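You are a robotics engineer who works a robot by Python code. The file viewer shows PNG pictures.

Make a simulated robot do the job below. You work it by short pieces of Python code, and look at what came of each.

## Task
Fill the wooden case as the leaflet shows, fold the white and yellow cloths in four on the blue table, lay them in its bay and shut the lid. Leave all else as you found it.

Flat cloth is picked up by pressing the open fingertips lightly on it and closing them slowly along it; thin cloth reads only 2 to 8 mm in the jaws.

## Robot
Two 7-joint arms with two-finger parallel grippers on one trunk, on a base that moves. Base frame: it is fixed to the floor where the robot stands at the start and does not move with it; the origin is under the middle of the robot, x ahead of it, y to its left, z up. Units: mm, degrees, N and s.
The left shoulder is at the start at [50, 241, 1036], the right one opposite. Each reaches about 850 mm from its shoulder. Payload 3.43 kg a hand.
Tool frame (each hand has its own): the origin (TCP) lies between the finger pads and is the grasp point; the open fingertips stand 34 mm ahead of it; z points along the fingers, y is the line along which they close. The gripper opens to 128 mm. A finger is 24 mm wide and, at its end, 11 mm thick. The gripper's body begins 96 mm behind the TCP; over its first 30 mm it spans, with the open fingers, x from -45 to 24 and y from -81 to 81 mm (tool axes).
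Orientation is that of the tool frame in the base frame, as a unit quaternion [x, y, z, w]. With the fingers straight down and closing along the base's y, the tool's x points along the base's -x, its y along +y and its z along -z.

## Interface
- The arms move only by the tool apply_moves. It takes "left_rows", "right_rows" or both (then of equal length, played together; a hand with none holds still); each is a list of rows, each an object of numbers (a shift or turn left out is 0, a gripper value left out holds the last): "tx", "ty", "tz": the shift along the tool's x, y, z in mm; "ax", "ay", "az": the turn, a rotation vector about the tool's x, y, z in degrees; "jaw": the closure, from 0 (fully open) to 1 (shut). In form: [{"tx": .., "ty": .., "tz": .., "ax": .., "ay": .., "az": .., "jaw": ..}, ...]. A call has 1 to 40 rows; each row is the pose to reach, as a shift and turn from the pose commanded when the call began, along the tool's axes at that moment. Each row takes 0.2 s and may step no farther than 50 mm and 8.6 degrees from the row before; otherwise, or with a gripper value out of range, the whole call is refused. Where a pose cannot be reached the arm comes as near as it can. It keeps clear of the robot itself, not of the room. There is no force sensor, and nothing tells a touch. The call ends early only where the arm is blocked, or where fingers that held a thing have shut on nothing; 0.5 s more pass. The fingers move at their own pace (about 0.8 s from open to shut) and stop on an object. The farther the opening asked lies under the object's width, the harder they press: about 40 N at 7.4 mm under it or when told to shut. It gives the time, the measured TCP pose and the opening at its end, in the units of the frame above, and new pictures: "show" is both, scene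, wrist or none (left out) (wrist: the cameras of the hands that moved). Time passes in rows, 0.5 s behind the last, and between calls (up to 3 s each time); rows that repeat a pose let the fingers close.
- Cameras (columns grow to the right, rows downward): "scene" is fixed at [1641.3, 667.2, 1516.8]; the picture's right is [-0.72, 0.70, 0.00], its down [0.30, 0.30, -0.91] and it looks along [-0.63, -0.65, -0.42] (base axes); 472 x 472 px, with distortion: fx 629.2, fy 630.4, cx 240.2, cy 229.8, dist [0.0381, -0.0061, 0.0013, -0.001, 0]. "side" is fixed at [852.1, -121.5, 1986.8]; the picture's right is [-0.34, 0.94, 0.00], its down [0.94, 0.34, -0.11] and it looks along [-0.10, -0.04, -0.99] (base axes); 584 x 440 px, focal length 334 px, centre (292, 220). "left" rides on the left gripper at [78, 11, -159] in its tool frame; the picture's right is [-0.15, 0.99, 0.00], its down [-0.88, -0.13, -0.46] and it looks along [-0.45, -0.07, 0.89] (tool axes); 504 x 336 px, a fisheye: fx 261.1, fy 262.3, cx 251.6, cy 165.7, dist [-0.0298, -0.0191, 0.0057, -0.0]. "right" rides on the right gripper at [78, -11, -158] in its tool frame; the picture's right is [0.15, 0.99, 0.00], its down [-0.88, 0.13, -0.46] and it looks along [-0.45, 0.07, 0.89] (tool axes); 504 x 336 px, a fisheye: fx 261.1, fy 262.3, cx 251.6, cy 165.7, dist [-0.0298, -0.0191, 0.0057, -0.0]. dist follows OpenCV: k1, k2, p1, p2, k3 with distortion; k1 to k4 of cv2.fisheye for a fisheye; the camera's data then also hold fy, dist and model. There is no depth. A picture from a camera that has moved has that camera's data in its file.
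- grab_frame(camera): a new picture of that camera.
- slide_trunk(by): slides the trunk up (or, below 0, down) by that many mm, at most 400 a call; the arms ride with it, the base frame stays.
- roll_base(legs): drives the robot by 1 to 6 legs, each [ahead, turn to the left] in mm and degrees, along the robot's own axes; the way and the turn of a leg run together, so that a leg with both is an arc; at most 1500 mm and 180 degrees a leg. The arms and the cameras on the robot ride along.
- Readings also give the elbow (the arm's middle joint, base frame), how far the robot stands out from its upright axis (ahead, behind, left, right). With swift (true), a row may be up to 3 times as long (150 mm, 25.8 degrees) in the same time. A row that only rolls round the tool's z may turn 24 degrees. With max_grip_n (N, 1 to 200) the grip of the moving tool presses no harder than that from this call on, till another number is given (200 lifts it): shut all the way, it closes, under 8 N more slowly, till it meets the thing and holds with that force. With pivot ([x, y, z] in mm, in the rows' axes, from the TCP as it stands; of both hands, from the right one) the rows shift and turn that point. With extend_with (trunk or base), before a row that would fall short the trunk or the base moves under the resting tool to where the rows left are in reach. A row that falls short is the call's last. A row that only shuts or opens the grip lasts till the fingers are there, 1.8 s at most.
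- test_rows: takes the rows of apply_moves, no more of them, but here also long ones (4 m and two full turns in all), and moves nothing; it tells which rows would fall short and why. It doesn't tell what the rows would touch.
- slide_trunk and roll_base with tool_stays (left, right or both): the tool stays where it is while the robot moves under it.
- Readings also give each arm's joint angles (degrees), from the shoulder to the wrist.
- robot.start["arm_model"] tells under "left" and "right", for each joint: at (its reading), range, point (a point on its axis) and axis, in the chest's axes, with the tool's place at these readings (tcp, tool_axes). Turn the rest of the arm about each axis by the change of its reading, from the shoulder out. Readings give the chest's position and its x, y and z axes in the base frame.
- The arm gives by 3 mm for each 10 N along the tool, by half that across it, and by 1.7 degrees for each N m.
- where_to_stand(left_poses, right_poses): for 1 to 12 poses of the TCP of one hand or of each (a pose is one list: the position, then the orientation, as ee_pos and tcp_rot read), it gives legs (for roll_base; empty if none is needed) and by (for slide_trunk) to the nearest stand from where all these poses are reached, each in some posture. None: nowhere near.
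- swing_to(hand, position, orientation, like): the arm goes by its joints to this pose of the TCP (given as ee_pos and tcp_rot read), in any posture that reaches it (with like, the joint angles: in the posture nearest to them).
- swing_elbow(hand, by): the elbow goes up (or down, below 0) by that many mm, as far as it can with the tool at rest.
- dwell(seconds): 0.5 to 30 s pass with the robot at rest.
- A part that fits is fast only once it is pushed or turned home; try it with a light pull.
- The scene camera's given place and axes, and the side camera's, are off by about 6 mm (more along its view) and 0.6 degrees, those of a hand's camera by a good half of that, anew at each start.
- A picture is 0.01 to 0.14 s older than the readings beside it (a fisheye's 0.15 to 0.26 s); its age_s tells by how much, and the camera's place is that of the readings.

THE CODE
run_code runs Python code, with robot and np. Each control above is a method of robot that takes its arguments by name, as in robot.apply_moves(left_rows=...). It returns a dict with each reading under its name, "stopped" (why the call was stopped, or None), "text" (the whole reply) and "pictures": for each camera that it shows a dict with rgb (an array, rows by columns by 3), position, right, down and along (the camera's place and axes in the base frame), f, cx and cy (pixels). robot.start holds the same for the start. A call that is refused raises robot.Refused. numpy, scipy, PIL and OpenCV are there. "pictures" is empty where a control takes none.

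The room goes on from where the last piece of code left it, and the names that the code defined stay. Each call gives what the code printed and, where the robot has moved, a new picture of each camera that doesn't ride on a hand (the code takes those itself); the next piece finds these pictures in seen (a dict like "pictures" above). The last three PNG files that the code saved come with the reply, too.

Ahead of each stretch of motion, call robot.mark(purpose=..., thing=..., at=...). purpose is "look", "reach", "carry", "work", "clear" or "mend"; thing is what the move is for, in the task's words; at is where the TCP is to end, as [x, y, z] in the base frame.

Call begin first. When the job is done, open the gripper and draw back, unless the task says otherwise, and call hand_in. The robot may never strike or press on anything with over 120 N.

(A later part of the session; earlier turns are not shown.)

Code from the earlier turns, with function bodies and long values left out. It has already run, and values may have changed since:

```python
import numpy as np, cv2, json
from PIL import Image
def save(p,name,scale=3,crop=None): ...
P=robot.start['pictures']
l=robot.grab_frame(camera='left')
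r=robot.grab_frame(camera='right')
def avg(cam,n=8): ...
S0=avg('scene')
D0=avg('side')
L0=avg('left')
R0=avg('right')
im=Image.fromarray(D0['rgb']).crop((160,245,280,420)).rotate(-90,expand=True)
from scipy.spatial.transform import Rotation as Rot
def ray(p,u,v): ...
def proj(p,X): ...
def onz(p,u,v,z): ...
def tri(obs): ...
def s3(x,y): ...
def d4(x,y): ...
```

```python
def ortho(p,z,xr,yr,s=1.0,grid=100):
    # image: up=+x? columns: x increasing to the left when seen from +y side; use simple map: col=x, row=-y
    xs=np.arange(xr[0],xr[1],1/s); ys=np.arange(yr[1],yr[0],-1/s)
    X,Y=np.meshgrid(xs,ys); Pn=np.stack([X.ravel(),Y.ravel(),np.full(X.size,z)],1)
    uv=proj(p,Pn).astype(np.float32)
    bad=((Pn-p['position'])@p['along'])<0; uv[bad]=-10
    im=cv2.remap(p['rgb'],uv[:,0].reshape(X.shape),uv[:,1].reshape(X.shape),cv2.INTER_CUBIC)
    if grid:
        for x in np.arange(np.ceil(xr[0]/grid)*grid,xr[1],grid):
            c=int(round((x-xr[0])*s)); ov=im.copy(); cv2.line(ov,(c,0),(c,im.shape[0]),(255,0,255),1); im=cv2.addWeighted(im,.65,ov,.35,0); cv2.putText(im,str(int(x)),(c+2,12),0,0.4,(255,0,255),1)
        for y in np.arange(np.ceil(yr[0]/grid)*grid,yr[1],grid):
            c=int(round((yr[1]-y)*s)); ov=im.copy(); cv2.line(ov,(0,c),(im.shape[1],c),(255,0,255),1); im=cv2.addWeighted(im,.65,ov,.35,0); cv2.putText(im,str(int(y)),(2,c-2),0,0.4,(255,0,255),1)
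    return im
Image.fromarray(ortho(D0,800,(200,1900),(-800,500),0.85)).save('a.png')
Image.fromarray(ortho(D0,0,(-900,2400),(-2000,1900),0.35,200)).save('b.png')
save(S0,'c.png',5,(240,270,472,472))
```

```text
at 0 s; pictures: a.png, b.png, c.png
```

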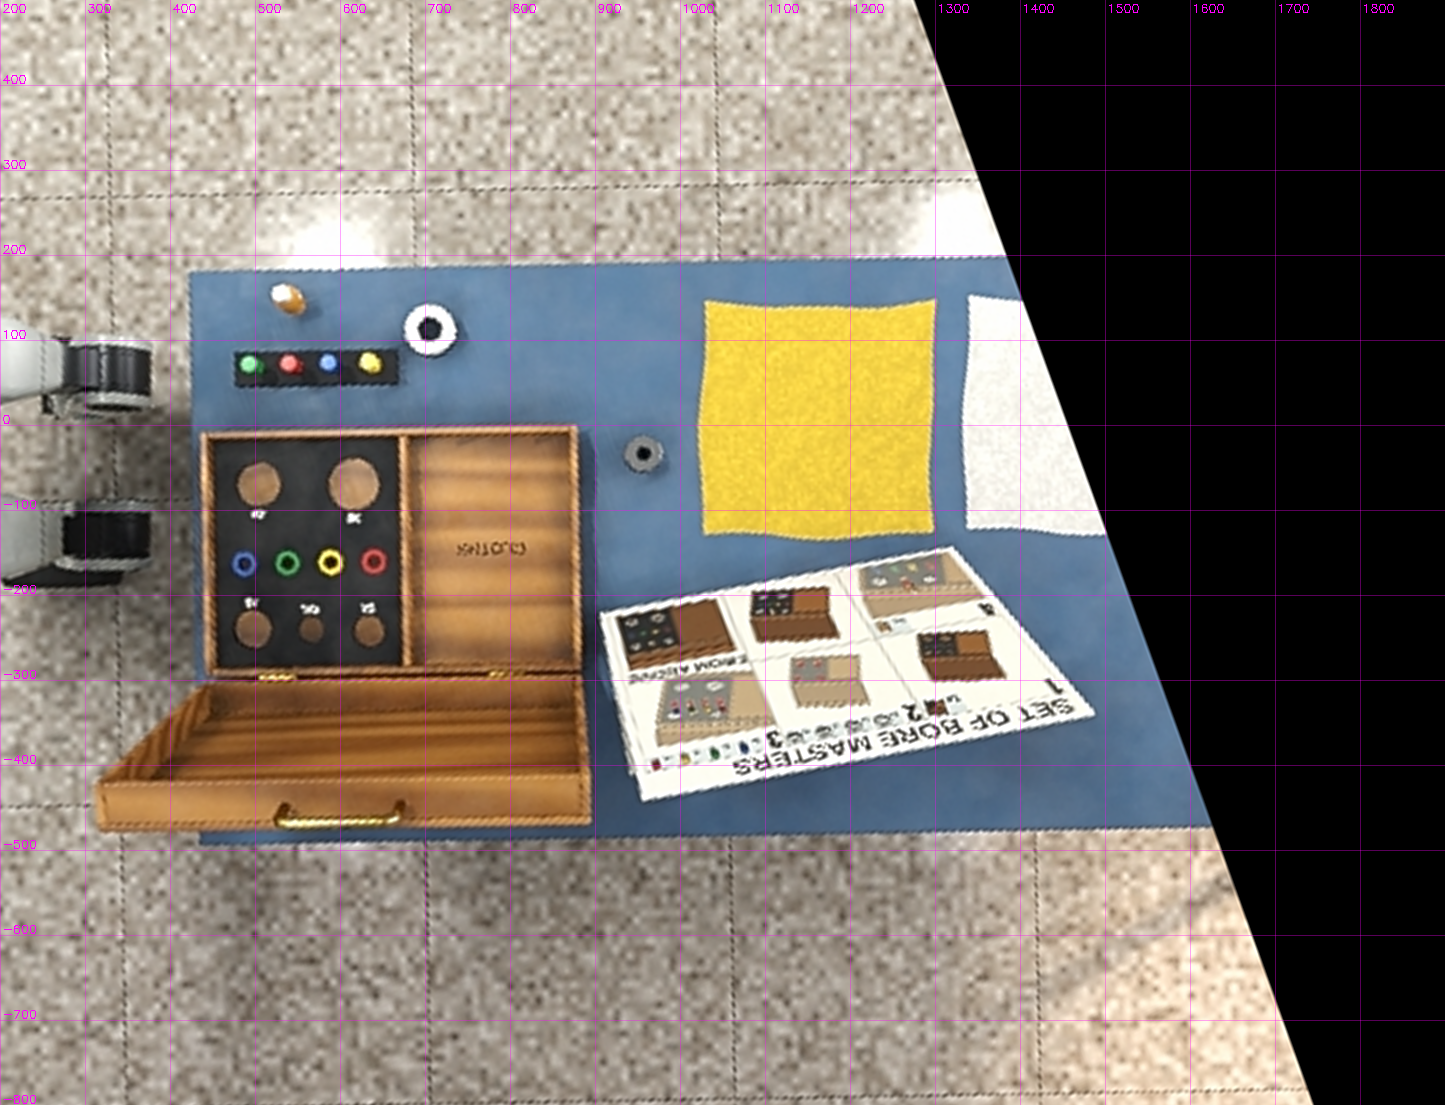

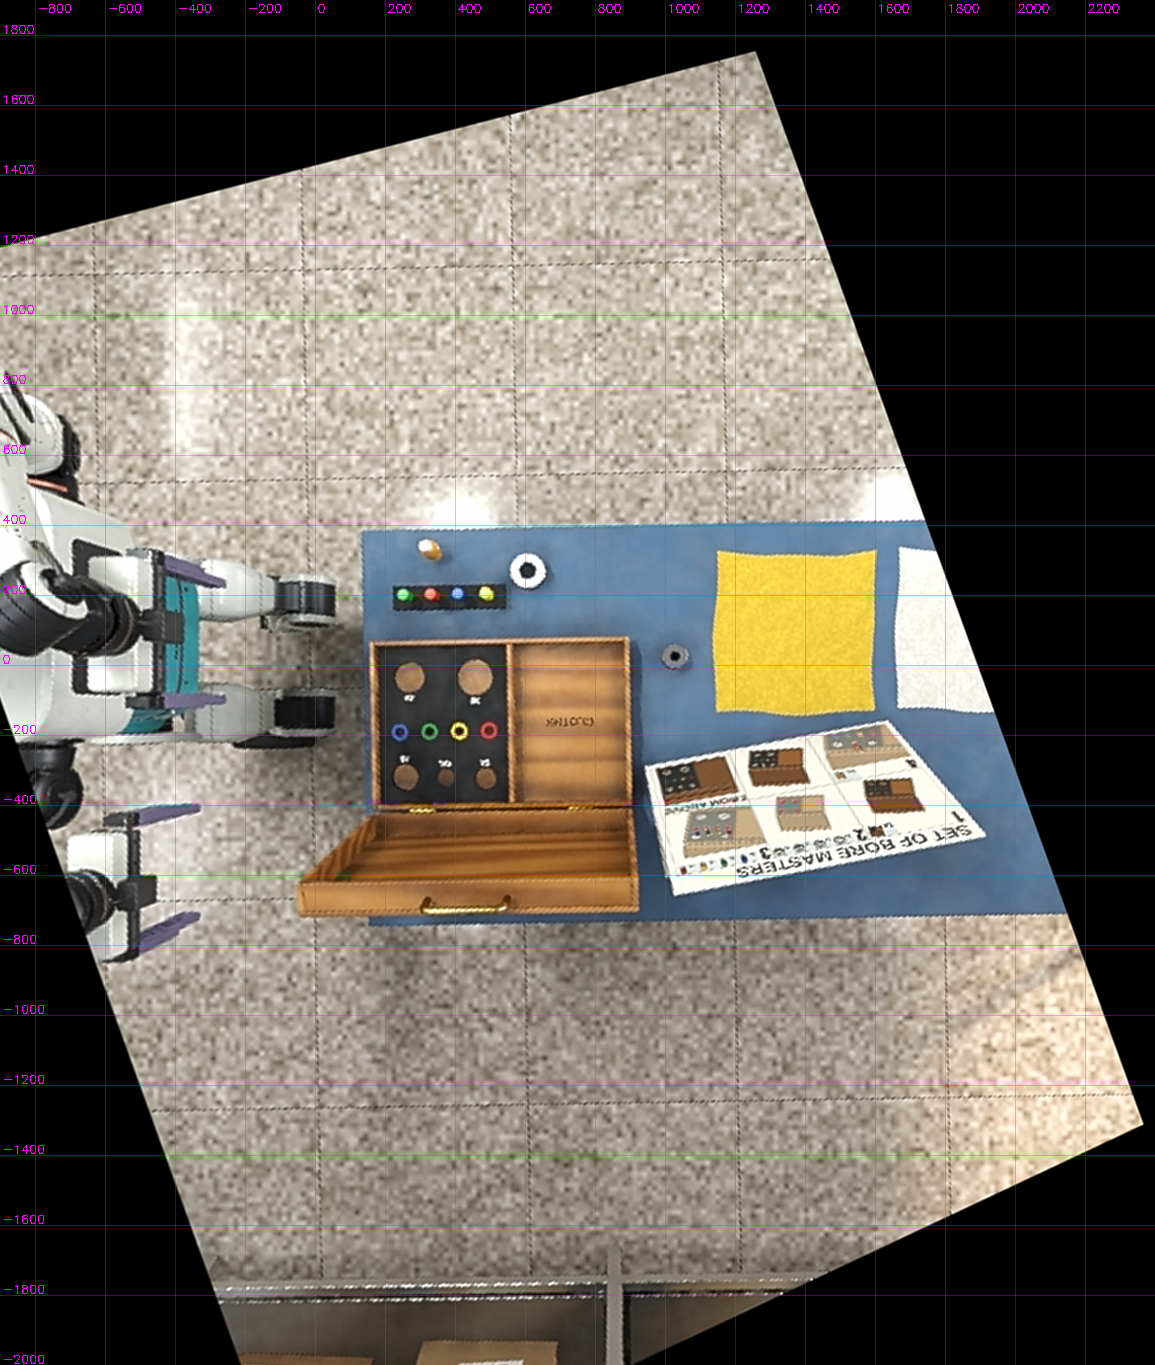

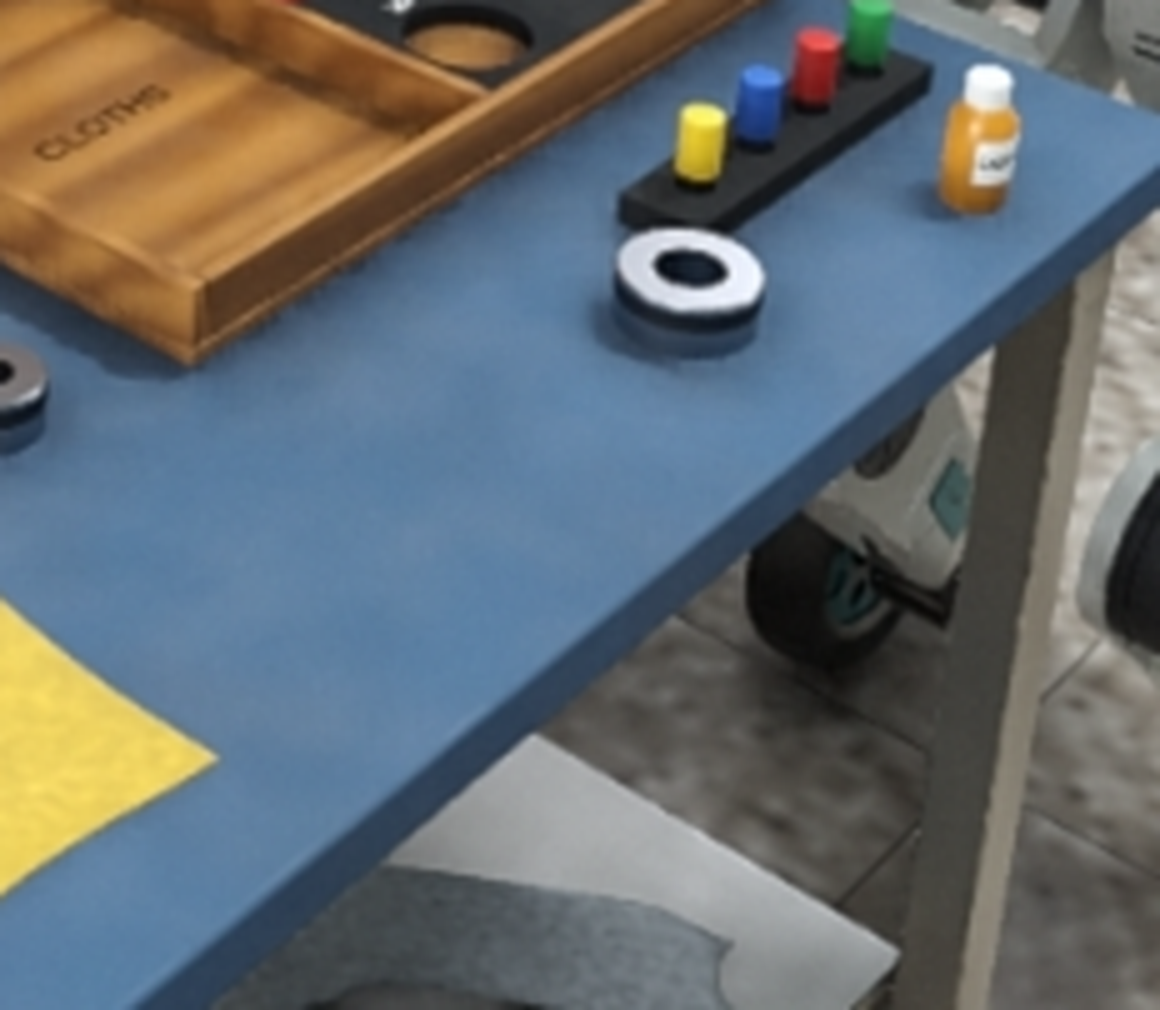

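```python
def gam(a,g=0.6): return (255*(a/255.)**g).astype(np.uint8)
save(gam(L0['rgb']),'a.png',7,(390,170,504,336))
save(gam(D0['rgb']),'b.png',6,(420,0,584,110))
save(gam(S0['rgb']),'c.png',5,(240,0,472,300))
```

```text
at 0 s; pictures: a.png, b.png, c.png
```

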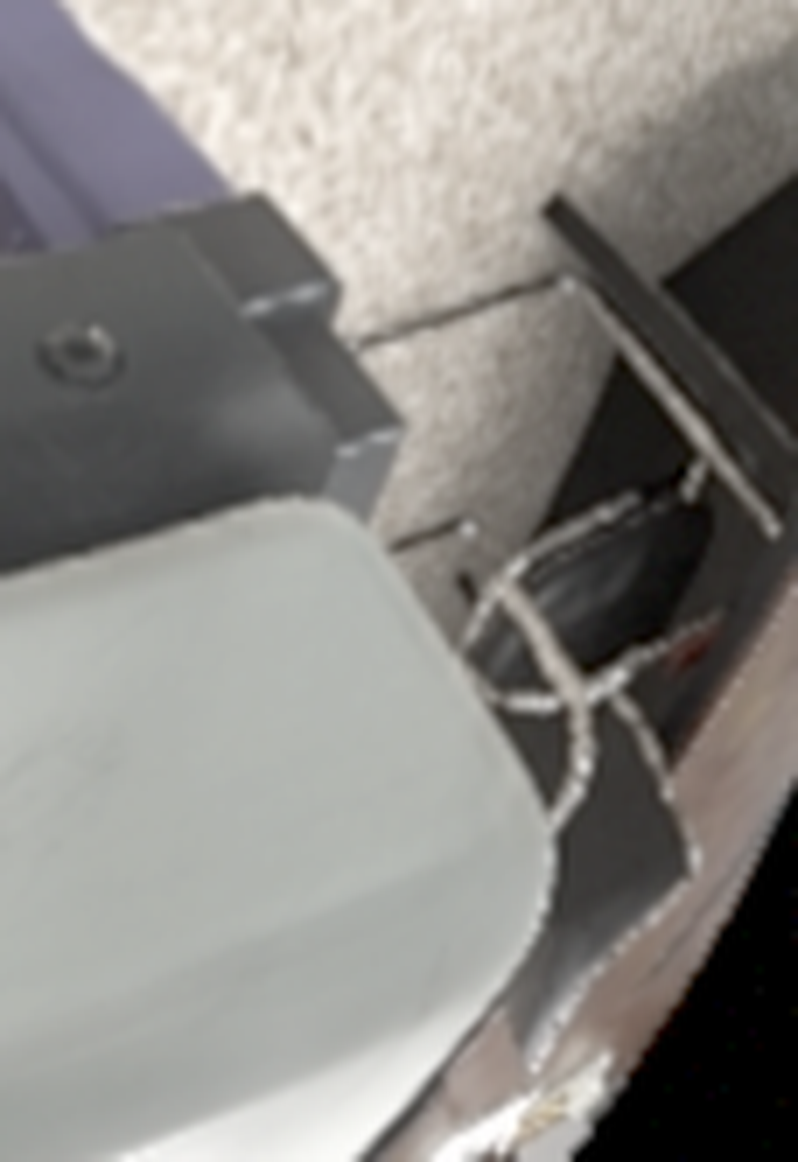

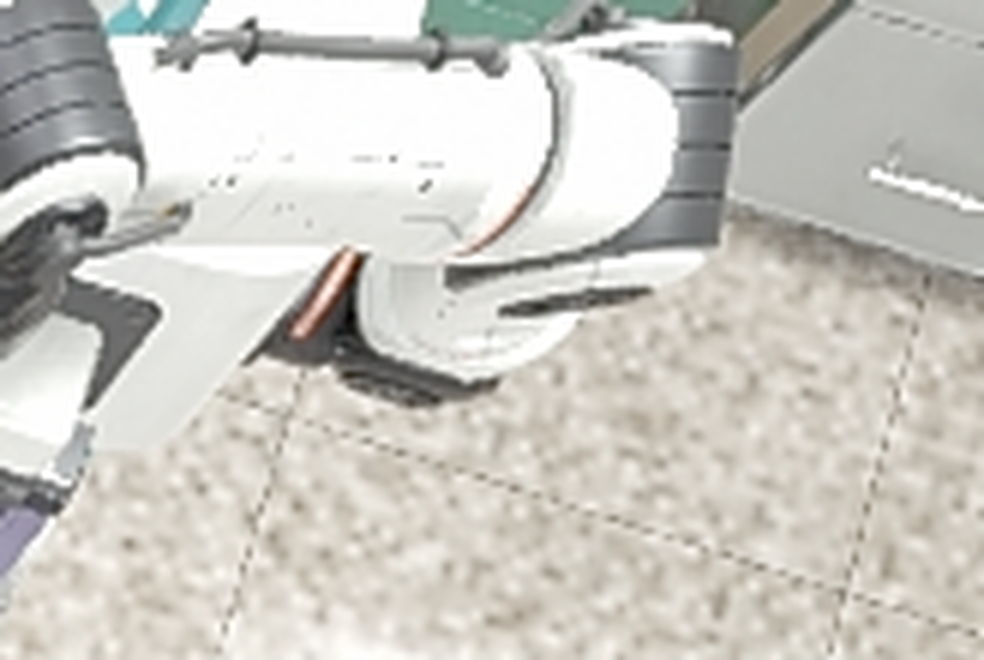

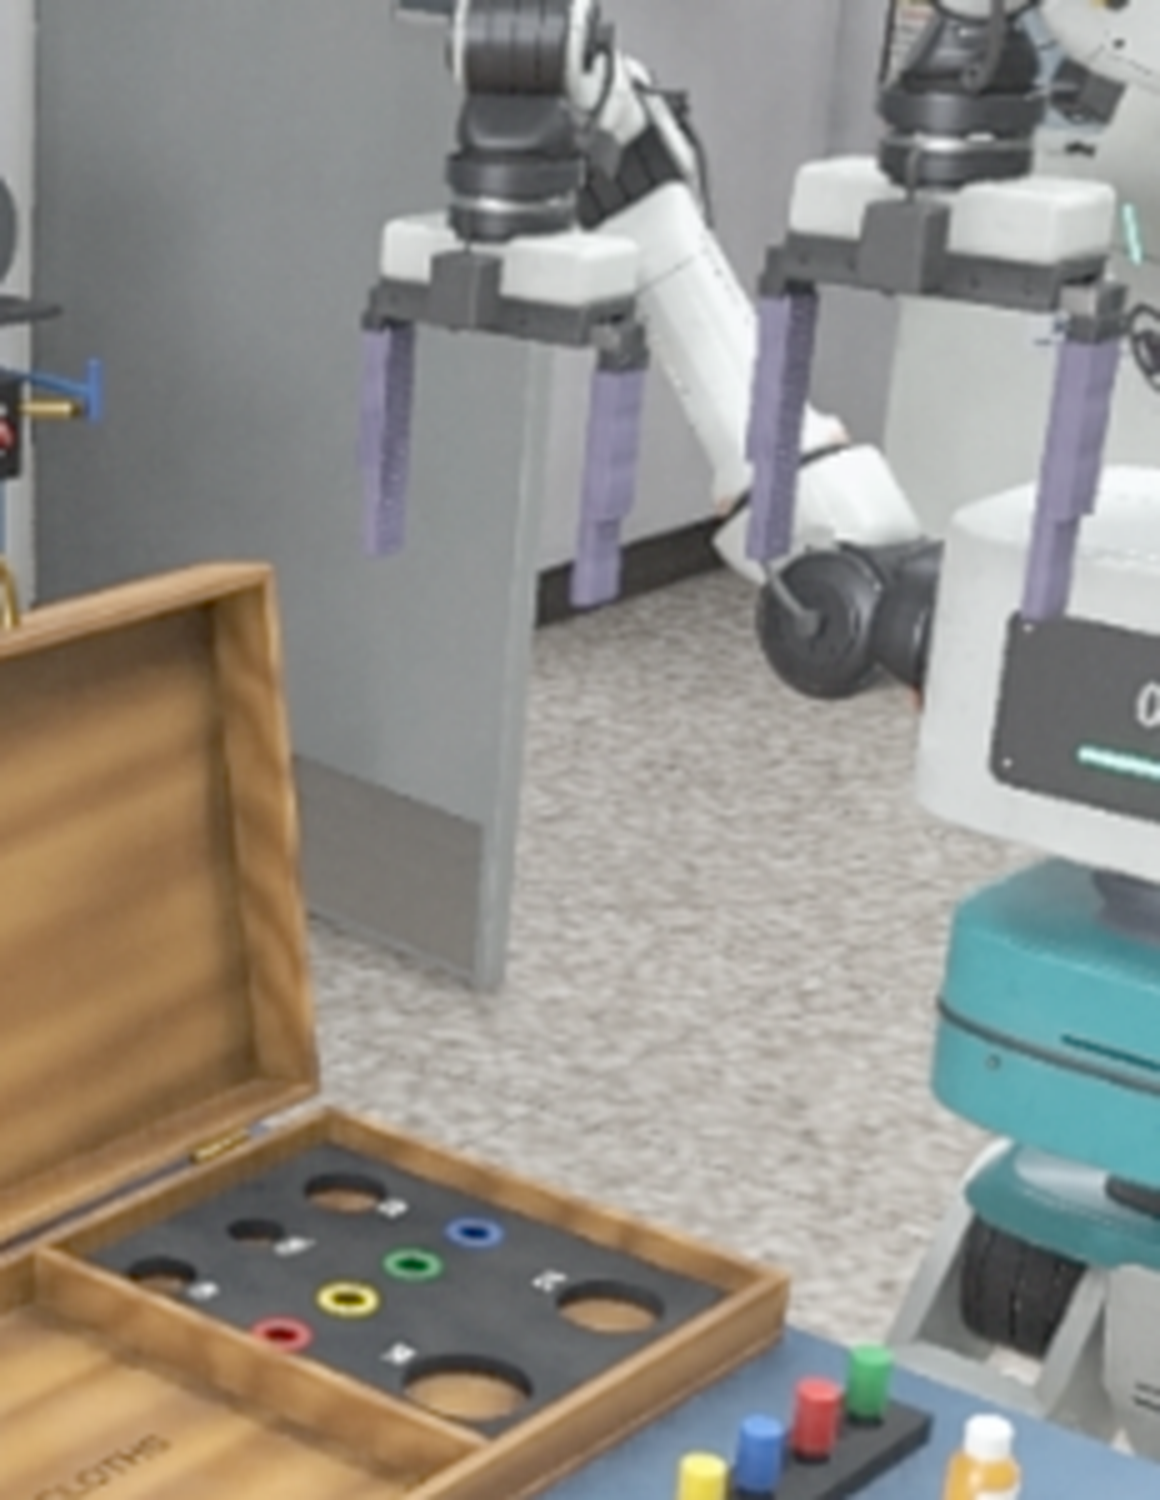

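```python
from scipy.spatial.transform import Slerp
from scipy.interpolate import PchipInterpolator, CubicSpline
R0m=Rot.from_matrix(np.diag([-1.,1,-1]))
def ori(yaw=0,tilt=0,roll=0):
    # fingers down, camera toward -x at yaw 0; tilt: fingers lean forward (toward yaw direction); roll: lean toward left
    return Rot.from_euler('z',yaw,degrees=True)*Rot.from_euler('y',-tilt,degrees=True)*Rot.from_euler('x',roll,degrees=True)*R0m
ST=dict(robot.start); CMD={}; JAW={'left':0.0,'right':0.0}
def sync(h=None):
    for k in ([h] if h else ['left','right']):
        CMD[k]=(np.array(ST[k+'_ee_pos'],float),Rot.from_quat(ST[k+'_tcp_rot']))
sync()
def upd(r):
    for k,v in r.items():
        if k not in('pictures',): ST[k]=v
def rep(hs=('left','right')):
    print('t',ST['time'],'stopped',ST['stopped'],'base',ST.get('robot x, y, heading'),'chest',ST.get('chest position'))
    for h in hs:
        p=np.array(ST[h+'_ee_pos']); R=Rot.from_quat(ST[h+'_tcp_rot'])
        print(' ',h,p,'err',p-CMD[h][0],'rot err',np.degrees((R*CMD[h][1].inv()).as_rotvec()),'open',ST[h+'_opening'],'J',ST[h+'_joint angles'],'elb',ST[h+'_elbow'])
def jw(mm): return float(np.clip(1-mm/128.,0,1))
def path(h,wps,v=40,w=7.5,n=None,ease=True,start=None):
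    # wps: list of (pos,rot or None,jaw or None); smooth curve through them; v mm/row, w deg/row
    p0,r0=start[:2] if start else CMD[h]; Ps=[np.array(p0,float)];Rs=[r0];Js=[start[2] if start else JAW[h]]
    for wp in wps:
        Ps.append(np.array(wp[0],float) if wp[0] is not None else Ps[-1]); Rs.append(wp[1] if len(wp)>1 and wp[1] is not None else Rs[-1]); Js.append(wp[2] if len(wp)>2 and wp[2] is not None else Js[-1])
    d=[max(np.linalg.norm(Ps[i+1]-Ps[i])/v,np.degrees((Rs[i+1]*Rs[i].inv()).magnitude())/w,1e-3) for i in range(len(Ps)-1)]
    t=np.concatenate([[0],np.cumsum(d)])
    f=PchipInterpolator(t,np.array(Ps)); sl=Slerp(t,Rot.concatenate(Rs))
    N=n or max(1,int(np.ceil(t[-1]))+(1 if ease and t[-1]>2 else 0))
    while True:
        if ease and N>2:
            sp=np.ones(N); sp[0]=.55; sp[-1]=.45
            u=np.cumsum(sp)/sp.sum()*t[-1]
        else: u=np.arange(1,N+1)/N*t[-1]
        u=np.minimum(u,t[-1])
        out=[(f(x),sl(x),float(np.interp(x,t,Js))) for x in u]
        al=[(Ps[0],Rs[0])]+out
        if all(np.linalg.norm(al[i+1][0]-al[i][0])<49 and np.degrees((al[i+1][1]*al[i][1].inv()).magnitude())<8.5 for i in range(N)): return out
        N+=1
def torows(h,seq):
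    p0,r0=CMD[h]; rows=[]
    for p,r,j in seq:
        t=r0.inv().apply(p-p0); a=np.degrees((r0.inv()*r).as_rotvec())
        rows.append(dict(tx=float(t[0]),ty=float(t[1]),tz=float(t[2]),ax=float(a[0]),ay=float(a[1]),az=float(a[2]),jaw=float(np.clip(j,0,1))))
    return rows
def play(left=None,right=None,quiet=False,**kw):
    seqs={k:list(s) for k,s in(('left',left),('right',right)) if s}
    N=max(len(s) for s in seqs.values())
    for s in seqs.values(): s+= [s[-1]]*(N-len(s))
    r=None
    for i in range(0,N,40):
        r=robot.apply_moves(**{k+'_rows':torows(k,s[i:i+40]) for k,s in seqs.items()},**kw); upd(r)
        for k,s in seqs.items():
            e=s[i:i+40][-1]; CMD[k]=(e[0],e[1]); JAW[k]=e[2]
        if r['stopped']:
            print('STOPPED',r['text']); rep(seqs.keys()); [sync(k) for k in seqs]; return r
    if not quiet: rep(seqs.keys())
    return r
def test(left=None,right=None):
    kw={}
    for k,s in(('left',left),('right',right)):
        if s:
            s=list(s); st=max(1,int(np.ceil(len(s)/39))); s2=s[st-1::st]
            if s2[-1] is not s[-1]: s2.append(s[-1])
            kw[k+'_rows']=torows(k,s2)
    if len(kw)==2:
        N=max(map(len,kw.values()))
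        for s in kw.values(): s+=[s[-1]]*(N-len(s))
    r=robot.test_rows(**kw); print(r['text']); return r
def mark(purpose,thing,at): robot.mark(purpose=purpose,thing=thing,at=[float(round(x,1)) for x in at])
sq=path('left',[((545,42,1284),ori(20,55))])
test(left=sq); print(len(sq))
```

```text
every row is in reach
9
at 0 s; pictures: scene, side
```

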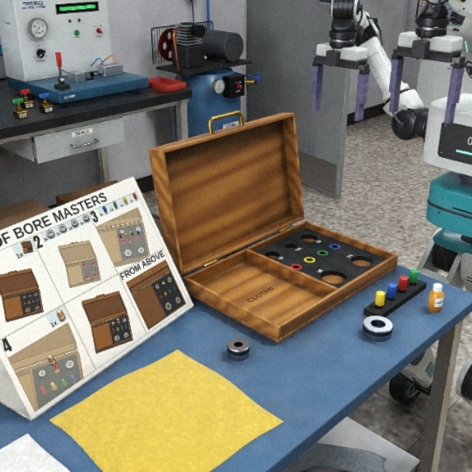

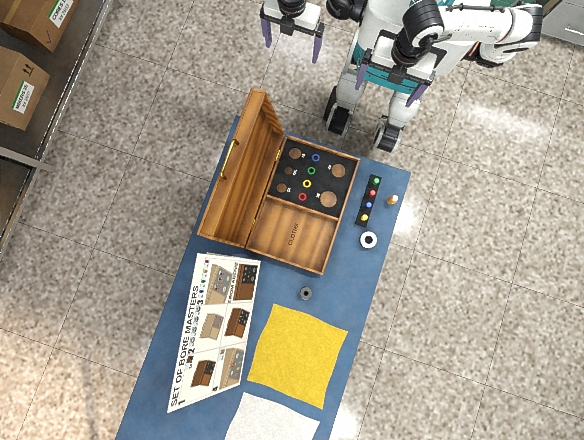

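```python
mark('look','missing rings of the set',(545,42,1284))
play(left=sq)
L1=avg('left',6); save(L1,'a.png',3)
```

```text
t 2.3 stopped None base [-0.6, -0.6, 0.2] chest [0.1, -0.1, 1036.0]
  left [ 545.2   41.4 1283.6] err [ 0.2 -0.6 -0.4] rot err [0.2 0.2 0.3] open 128.1 J [153.8, -5.2, -116.8, 53.4, 105.8, -88.4, 65.8] elb [194.0, 195.0, 1307.0]
at 2 s; pictures: scene, side, a.png
```

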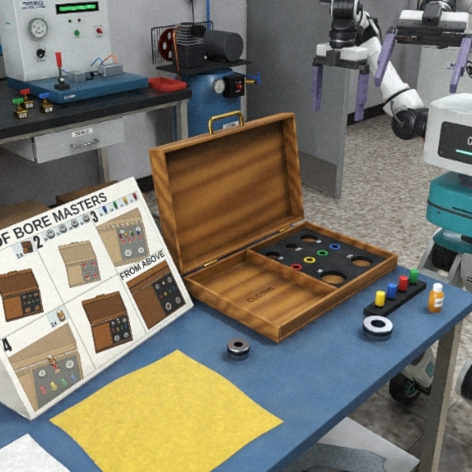

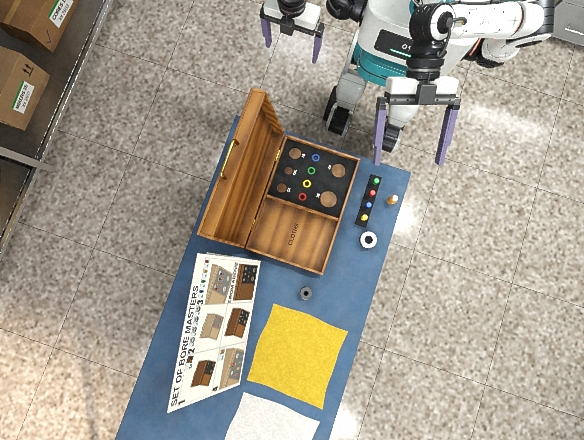

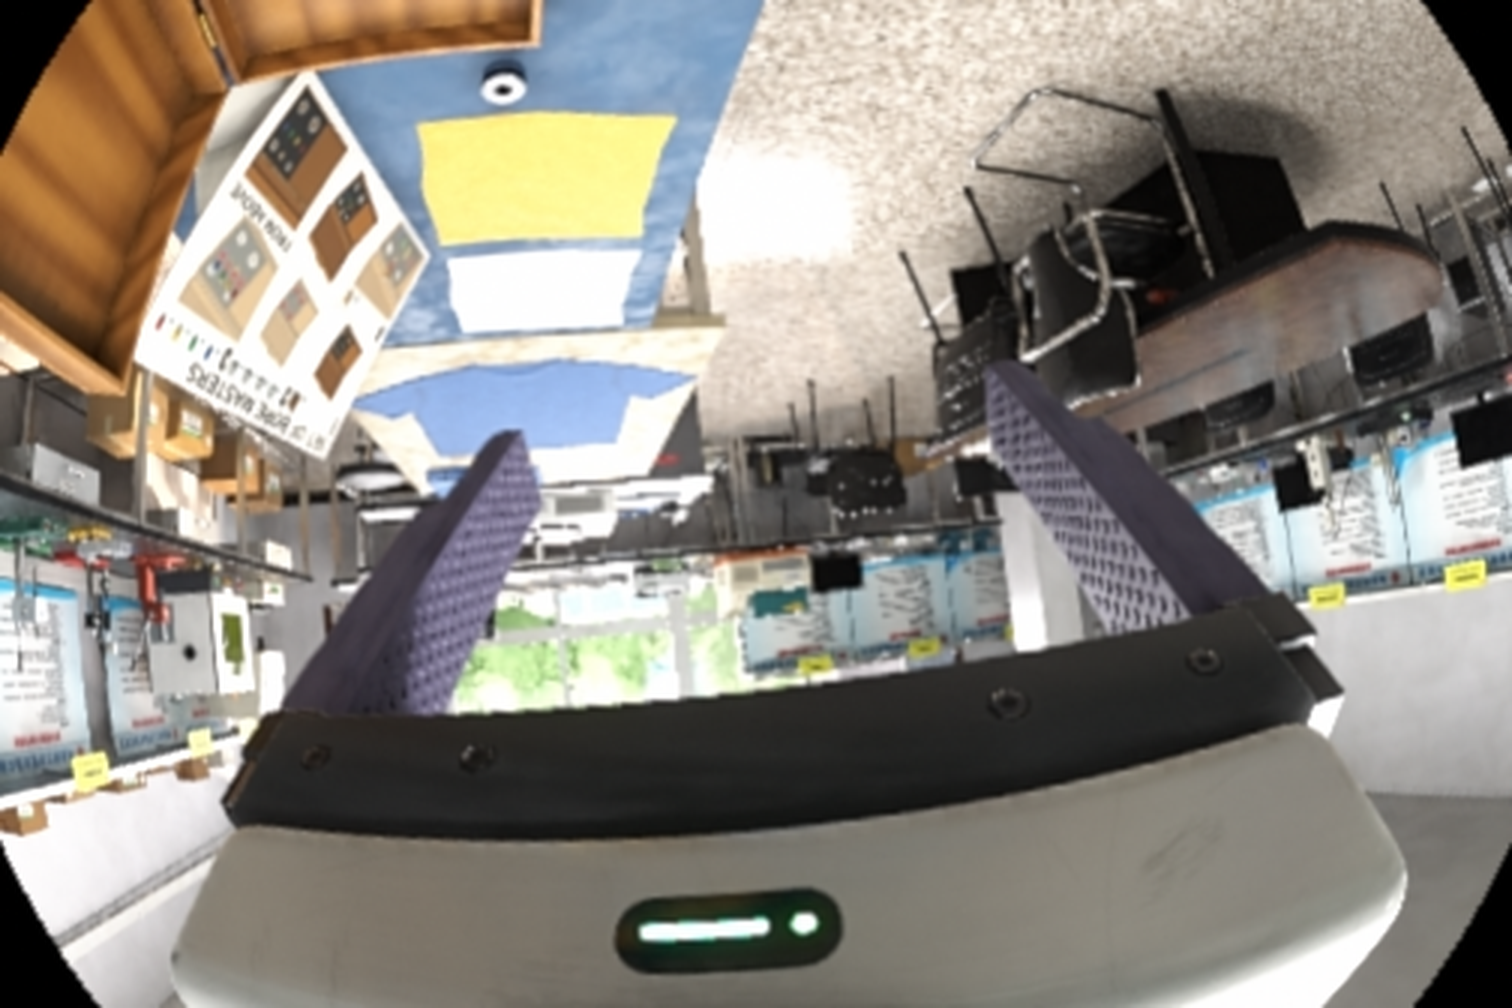

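```python
def virt(p,yaw,pitch,fov,W=1400,H=900):
    # upright virtual pinhole view; yaw from +x, pitch below horizon
    a=np.array([np.cos(np.radians(yaw))*np.cos(np.radians(pitch)),np.sin(np.radians(yaw))*np.cos(np.radians(pitch)),-np.sin(np.radians(pitch))])
    r=np.cross(a,[0,0,1.]); r/=np.linalg.norm(r); d=np.cross(a,r); f=W/2/np.tan(np.radians(fov/2))
    U,V=np.meshgrid(np.arange(W)-W/2,np.arange(H)-H/2)
    D=a[None]+U.reshape(-1,1)/f*r+V.reshape(-1,1)/f*d
    uv=proj(p,p['position']+D*1000).astype(np.float32)
    im=cv2.remap(p['rgb'],uv[:,0].reshape(H,W),uv[:,1].reshape(H,W),cv2.INTER_CUBIC)
    return dict(rgb=im,position=p['position'],right=r,down=d,along=a,f=f,cx=W/2,cy=H/2)
V1=virt(L1,-5,18,60); save(V1,'a.png',1)
V2=virt(L1,50,18,70); save(V2,'b.png',1)
Image.fromarray(ortho(L1,800,(700,3000),(-900,900),0.6)).save('c.png')
```

```text
at 2 s; pictures: a.png, b.png, c.png
```

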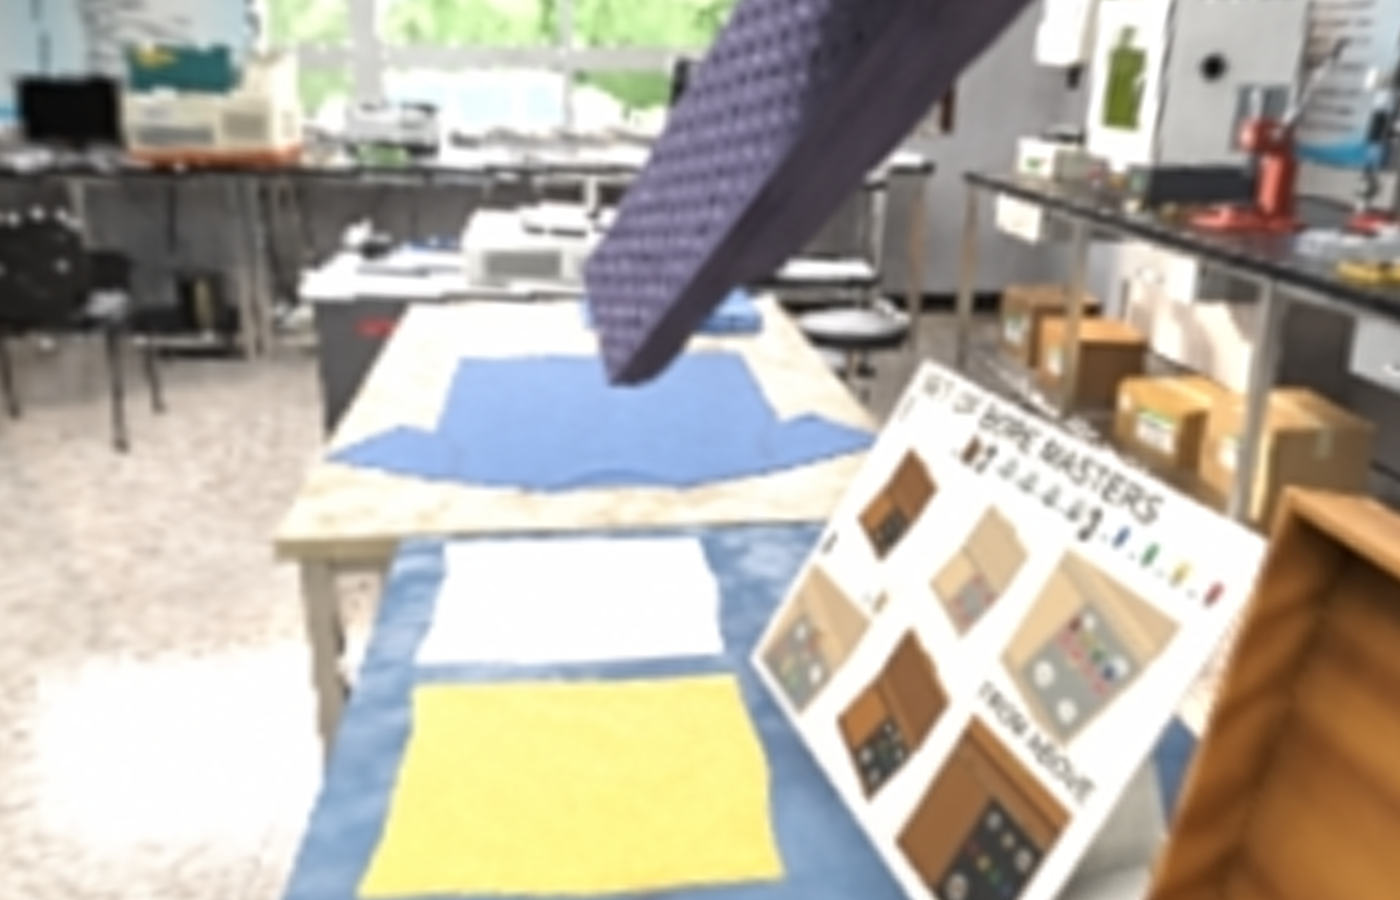

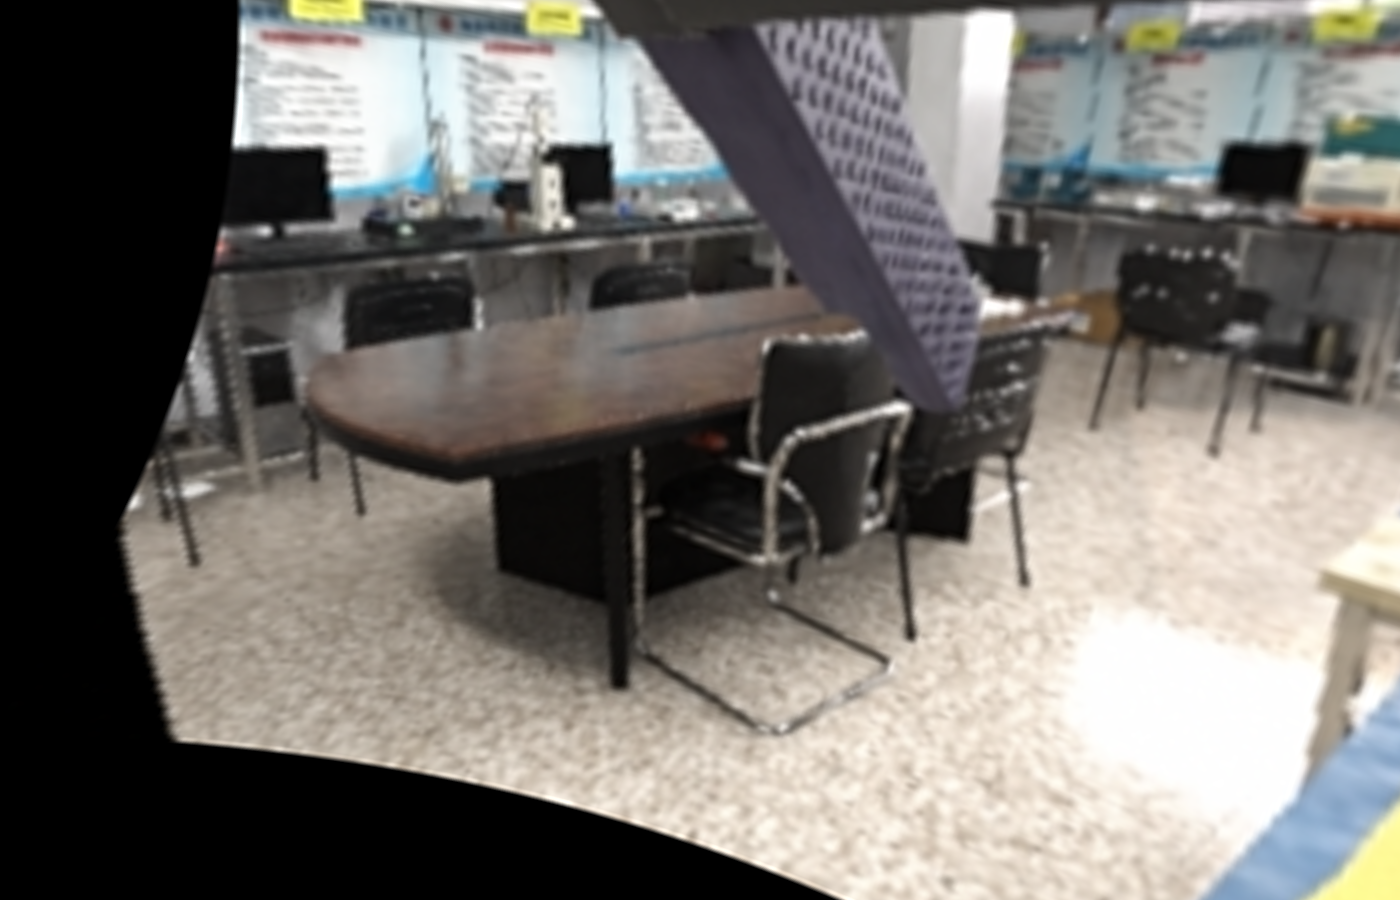

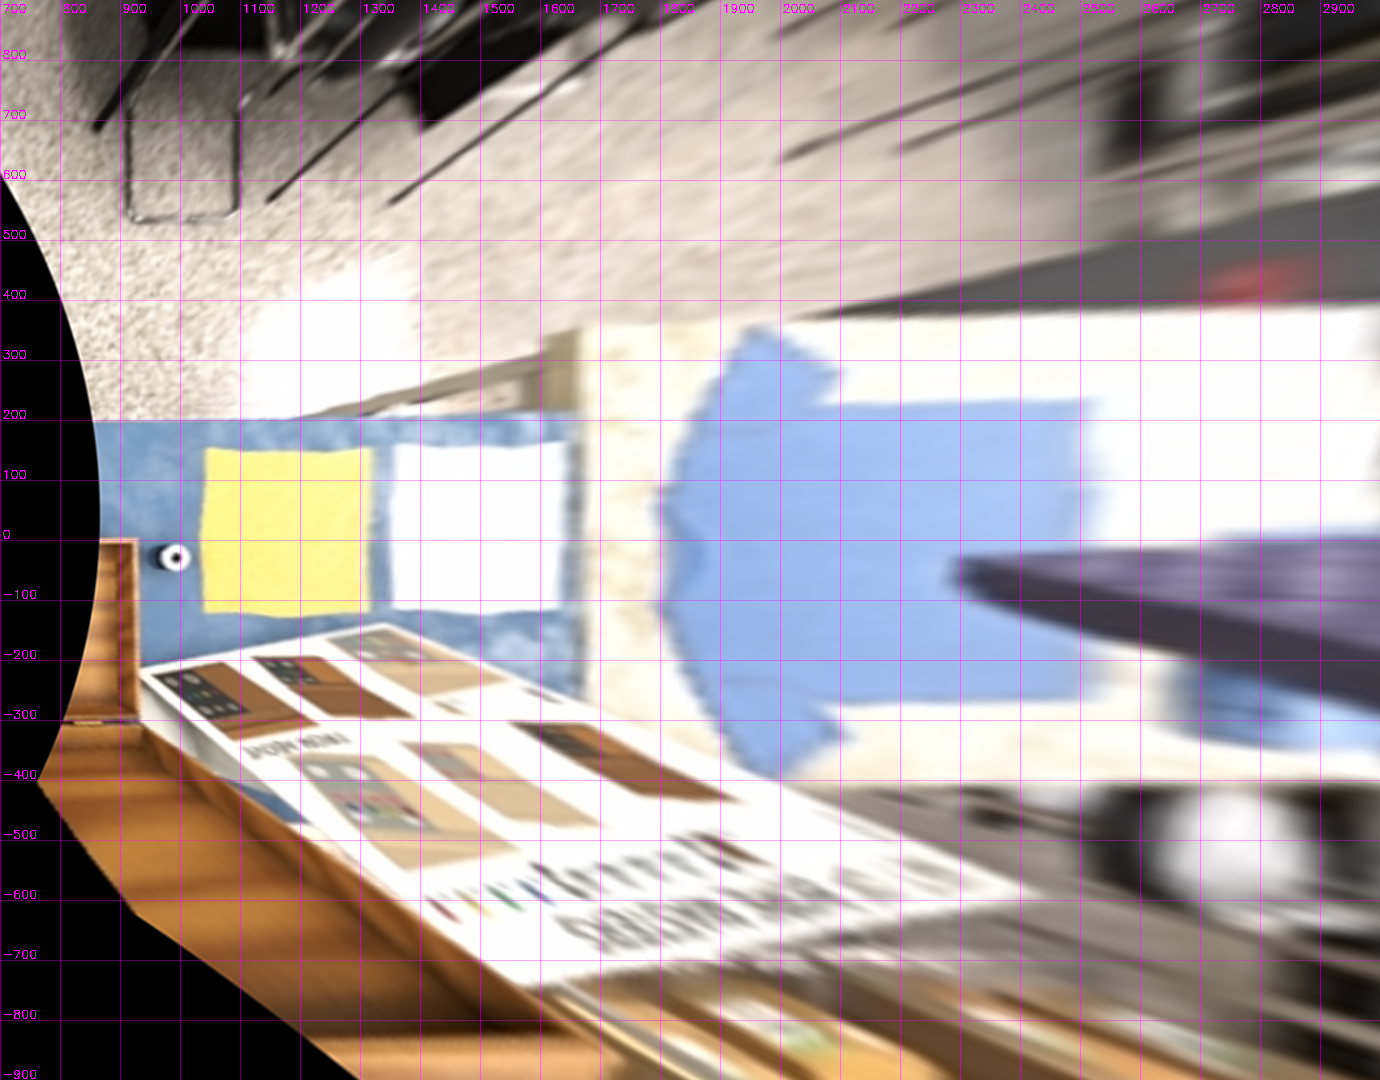

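```python
R=ori(-30,42); wr=np.array([270,-470,1390]); tp=wr+236*R.apply([0,0,1]); print(tp)
sq=path('right',[(tp,R)]); r=test(right=sq)
if 'every row' in r['text']:
    mark('look','missing rings of the set',tp)
    play(right=sq)
    R1=avg('right',6); save(R1,'a.png',3)
    save(virt(R1,-60,20,80),'b.png',1)
```

```text
[ 406.8 -549.  1214.6]
every row is in reach
t 4.4 stopped None base [-0.6, -0.6, 0.2] chest [-0.0, 0.1, 1036.4]
  right [ 407.1 -549.2 1215.1] err [ 0.3 -0.2  0.5] rot err [ 0.1  0.1 -0.2] open 128.1 J [15.4, 128.3, 14.6, 85.2, -73.3, 84.3, -149.0] elb [16.0, -481.0, 1230.0]
at 4 s; pictures: scene, side, a.png, b.png
```

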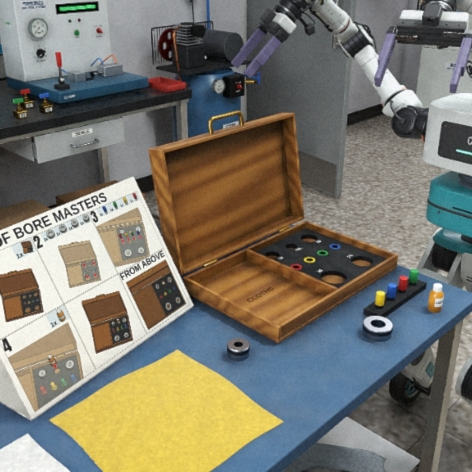

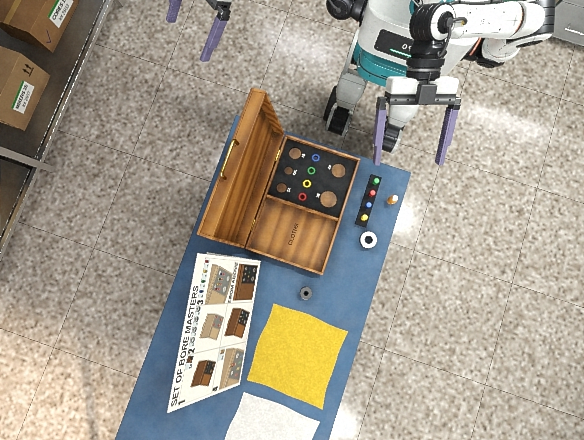

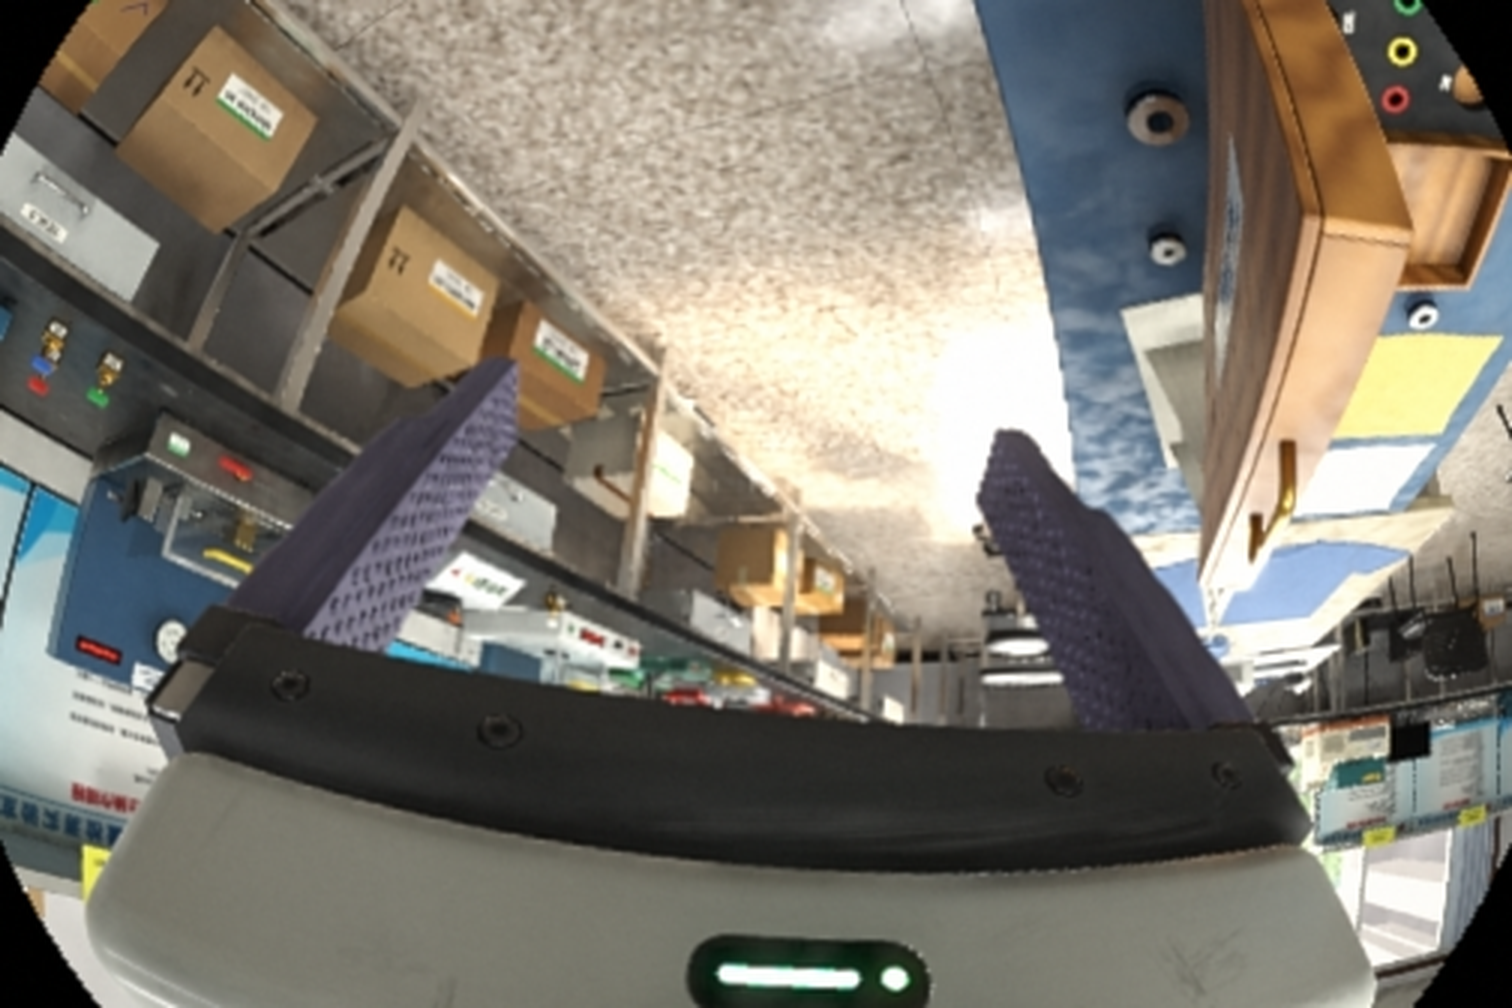

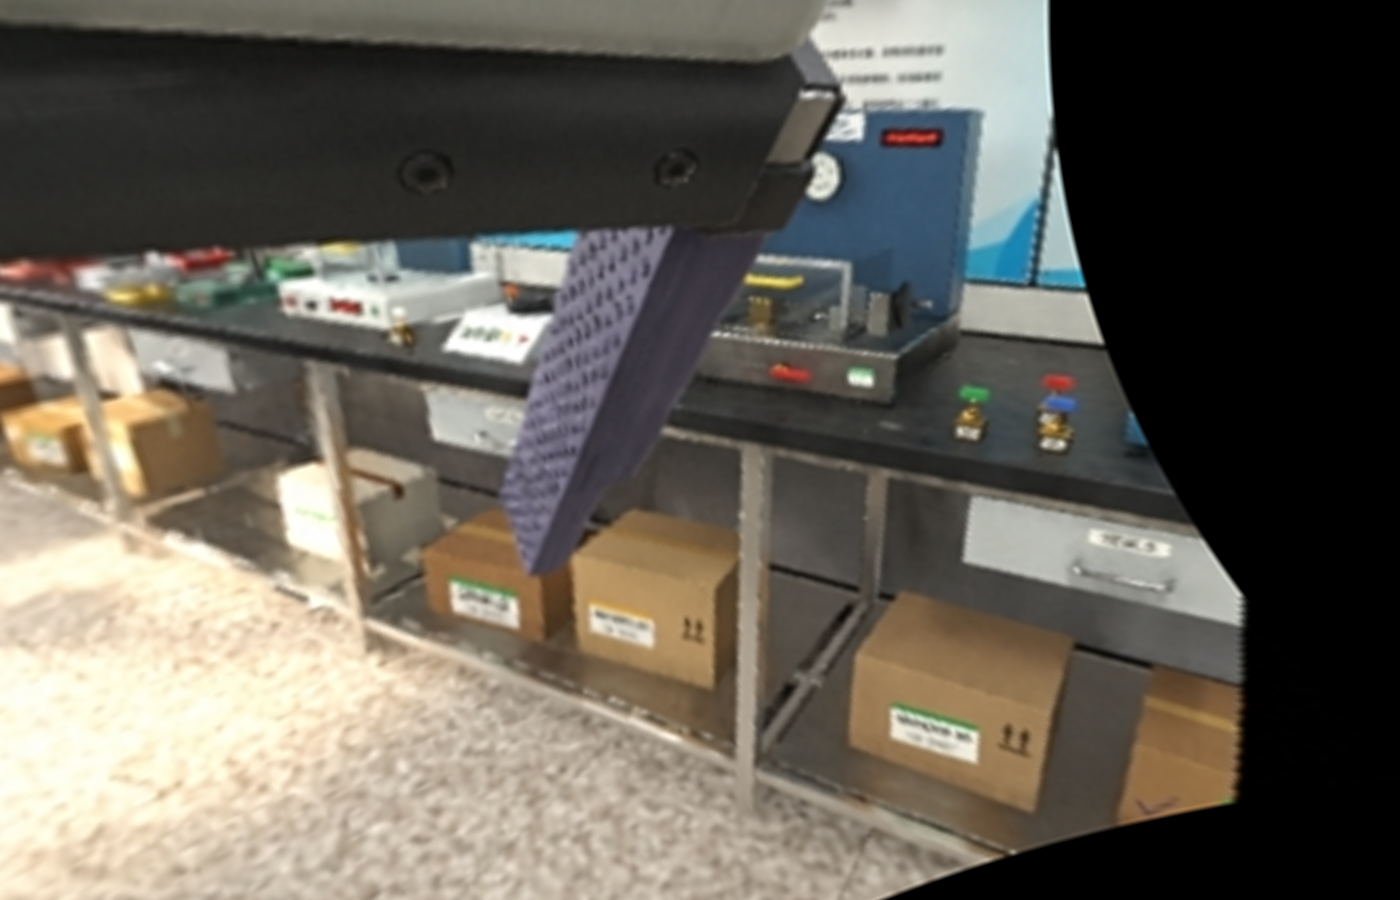

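```python
def c3(p,x,y): return (p,(x+.5)/3-.5,(y+.5)/3-.5)
print(onz(*c3(R1,1158,121),823),onz(*c3(R1,1168,251),820),onz(*c3(R1,1423,315),822))
save(R1,'a.png',8,(320,0,504,150))
save(S0,'b.png',6,(130,100,410,350))
Image.fromarray(ortho(R1,822,(450,1100),(-560,-250),2,50)).save('c.png')
```

```text
[ 672.2 -378.2  823. ] [ 836.6 -370.5  820. ] [958.4 -42.9 822. ]
at 4 s; pictures: a.png, b.png, c.png
```

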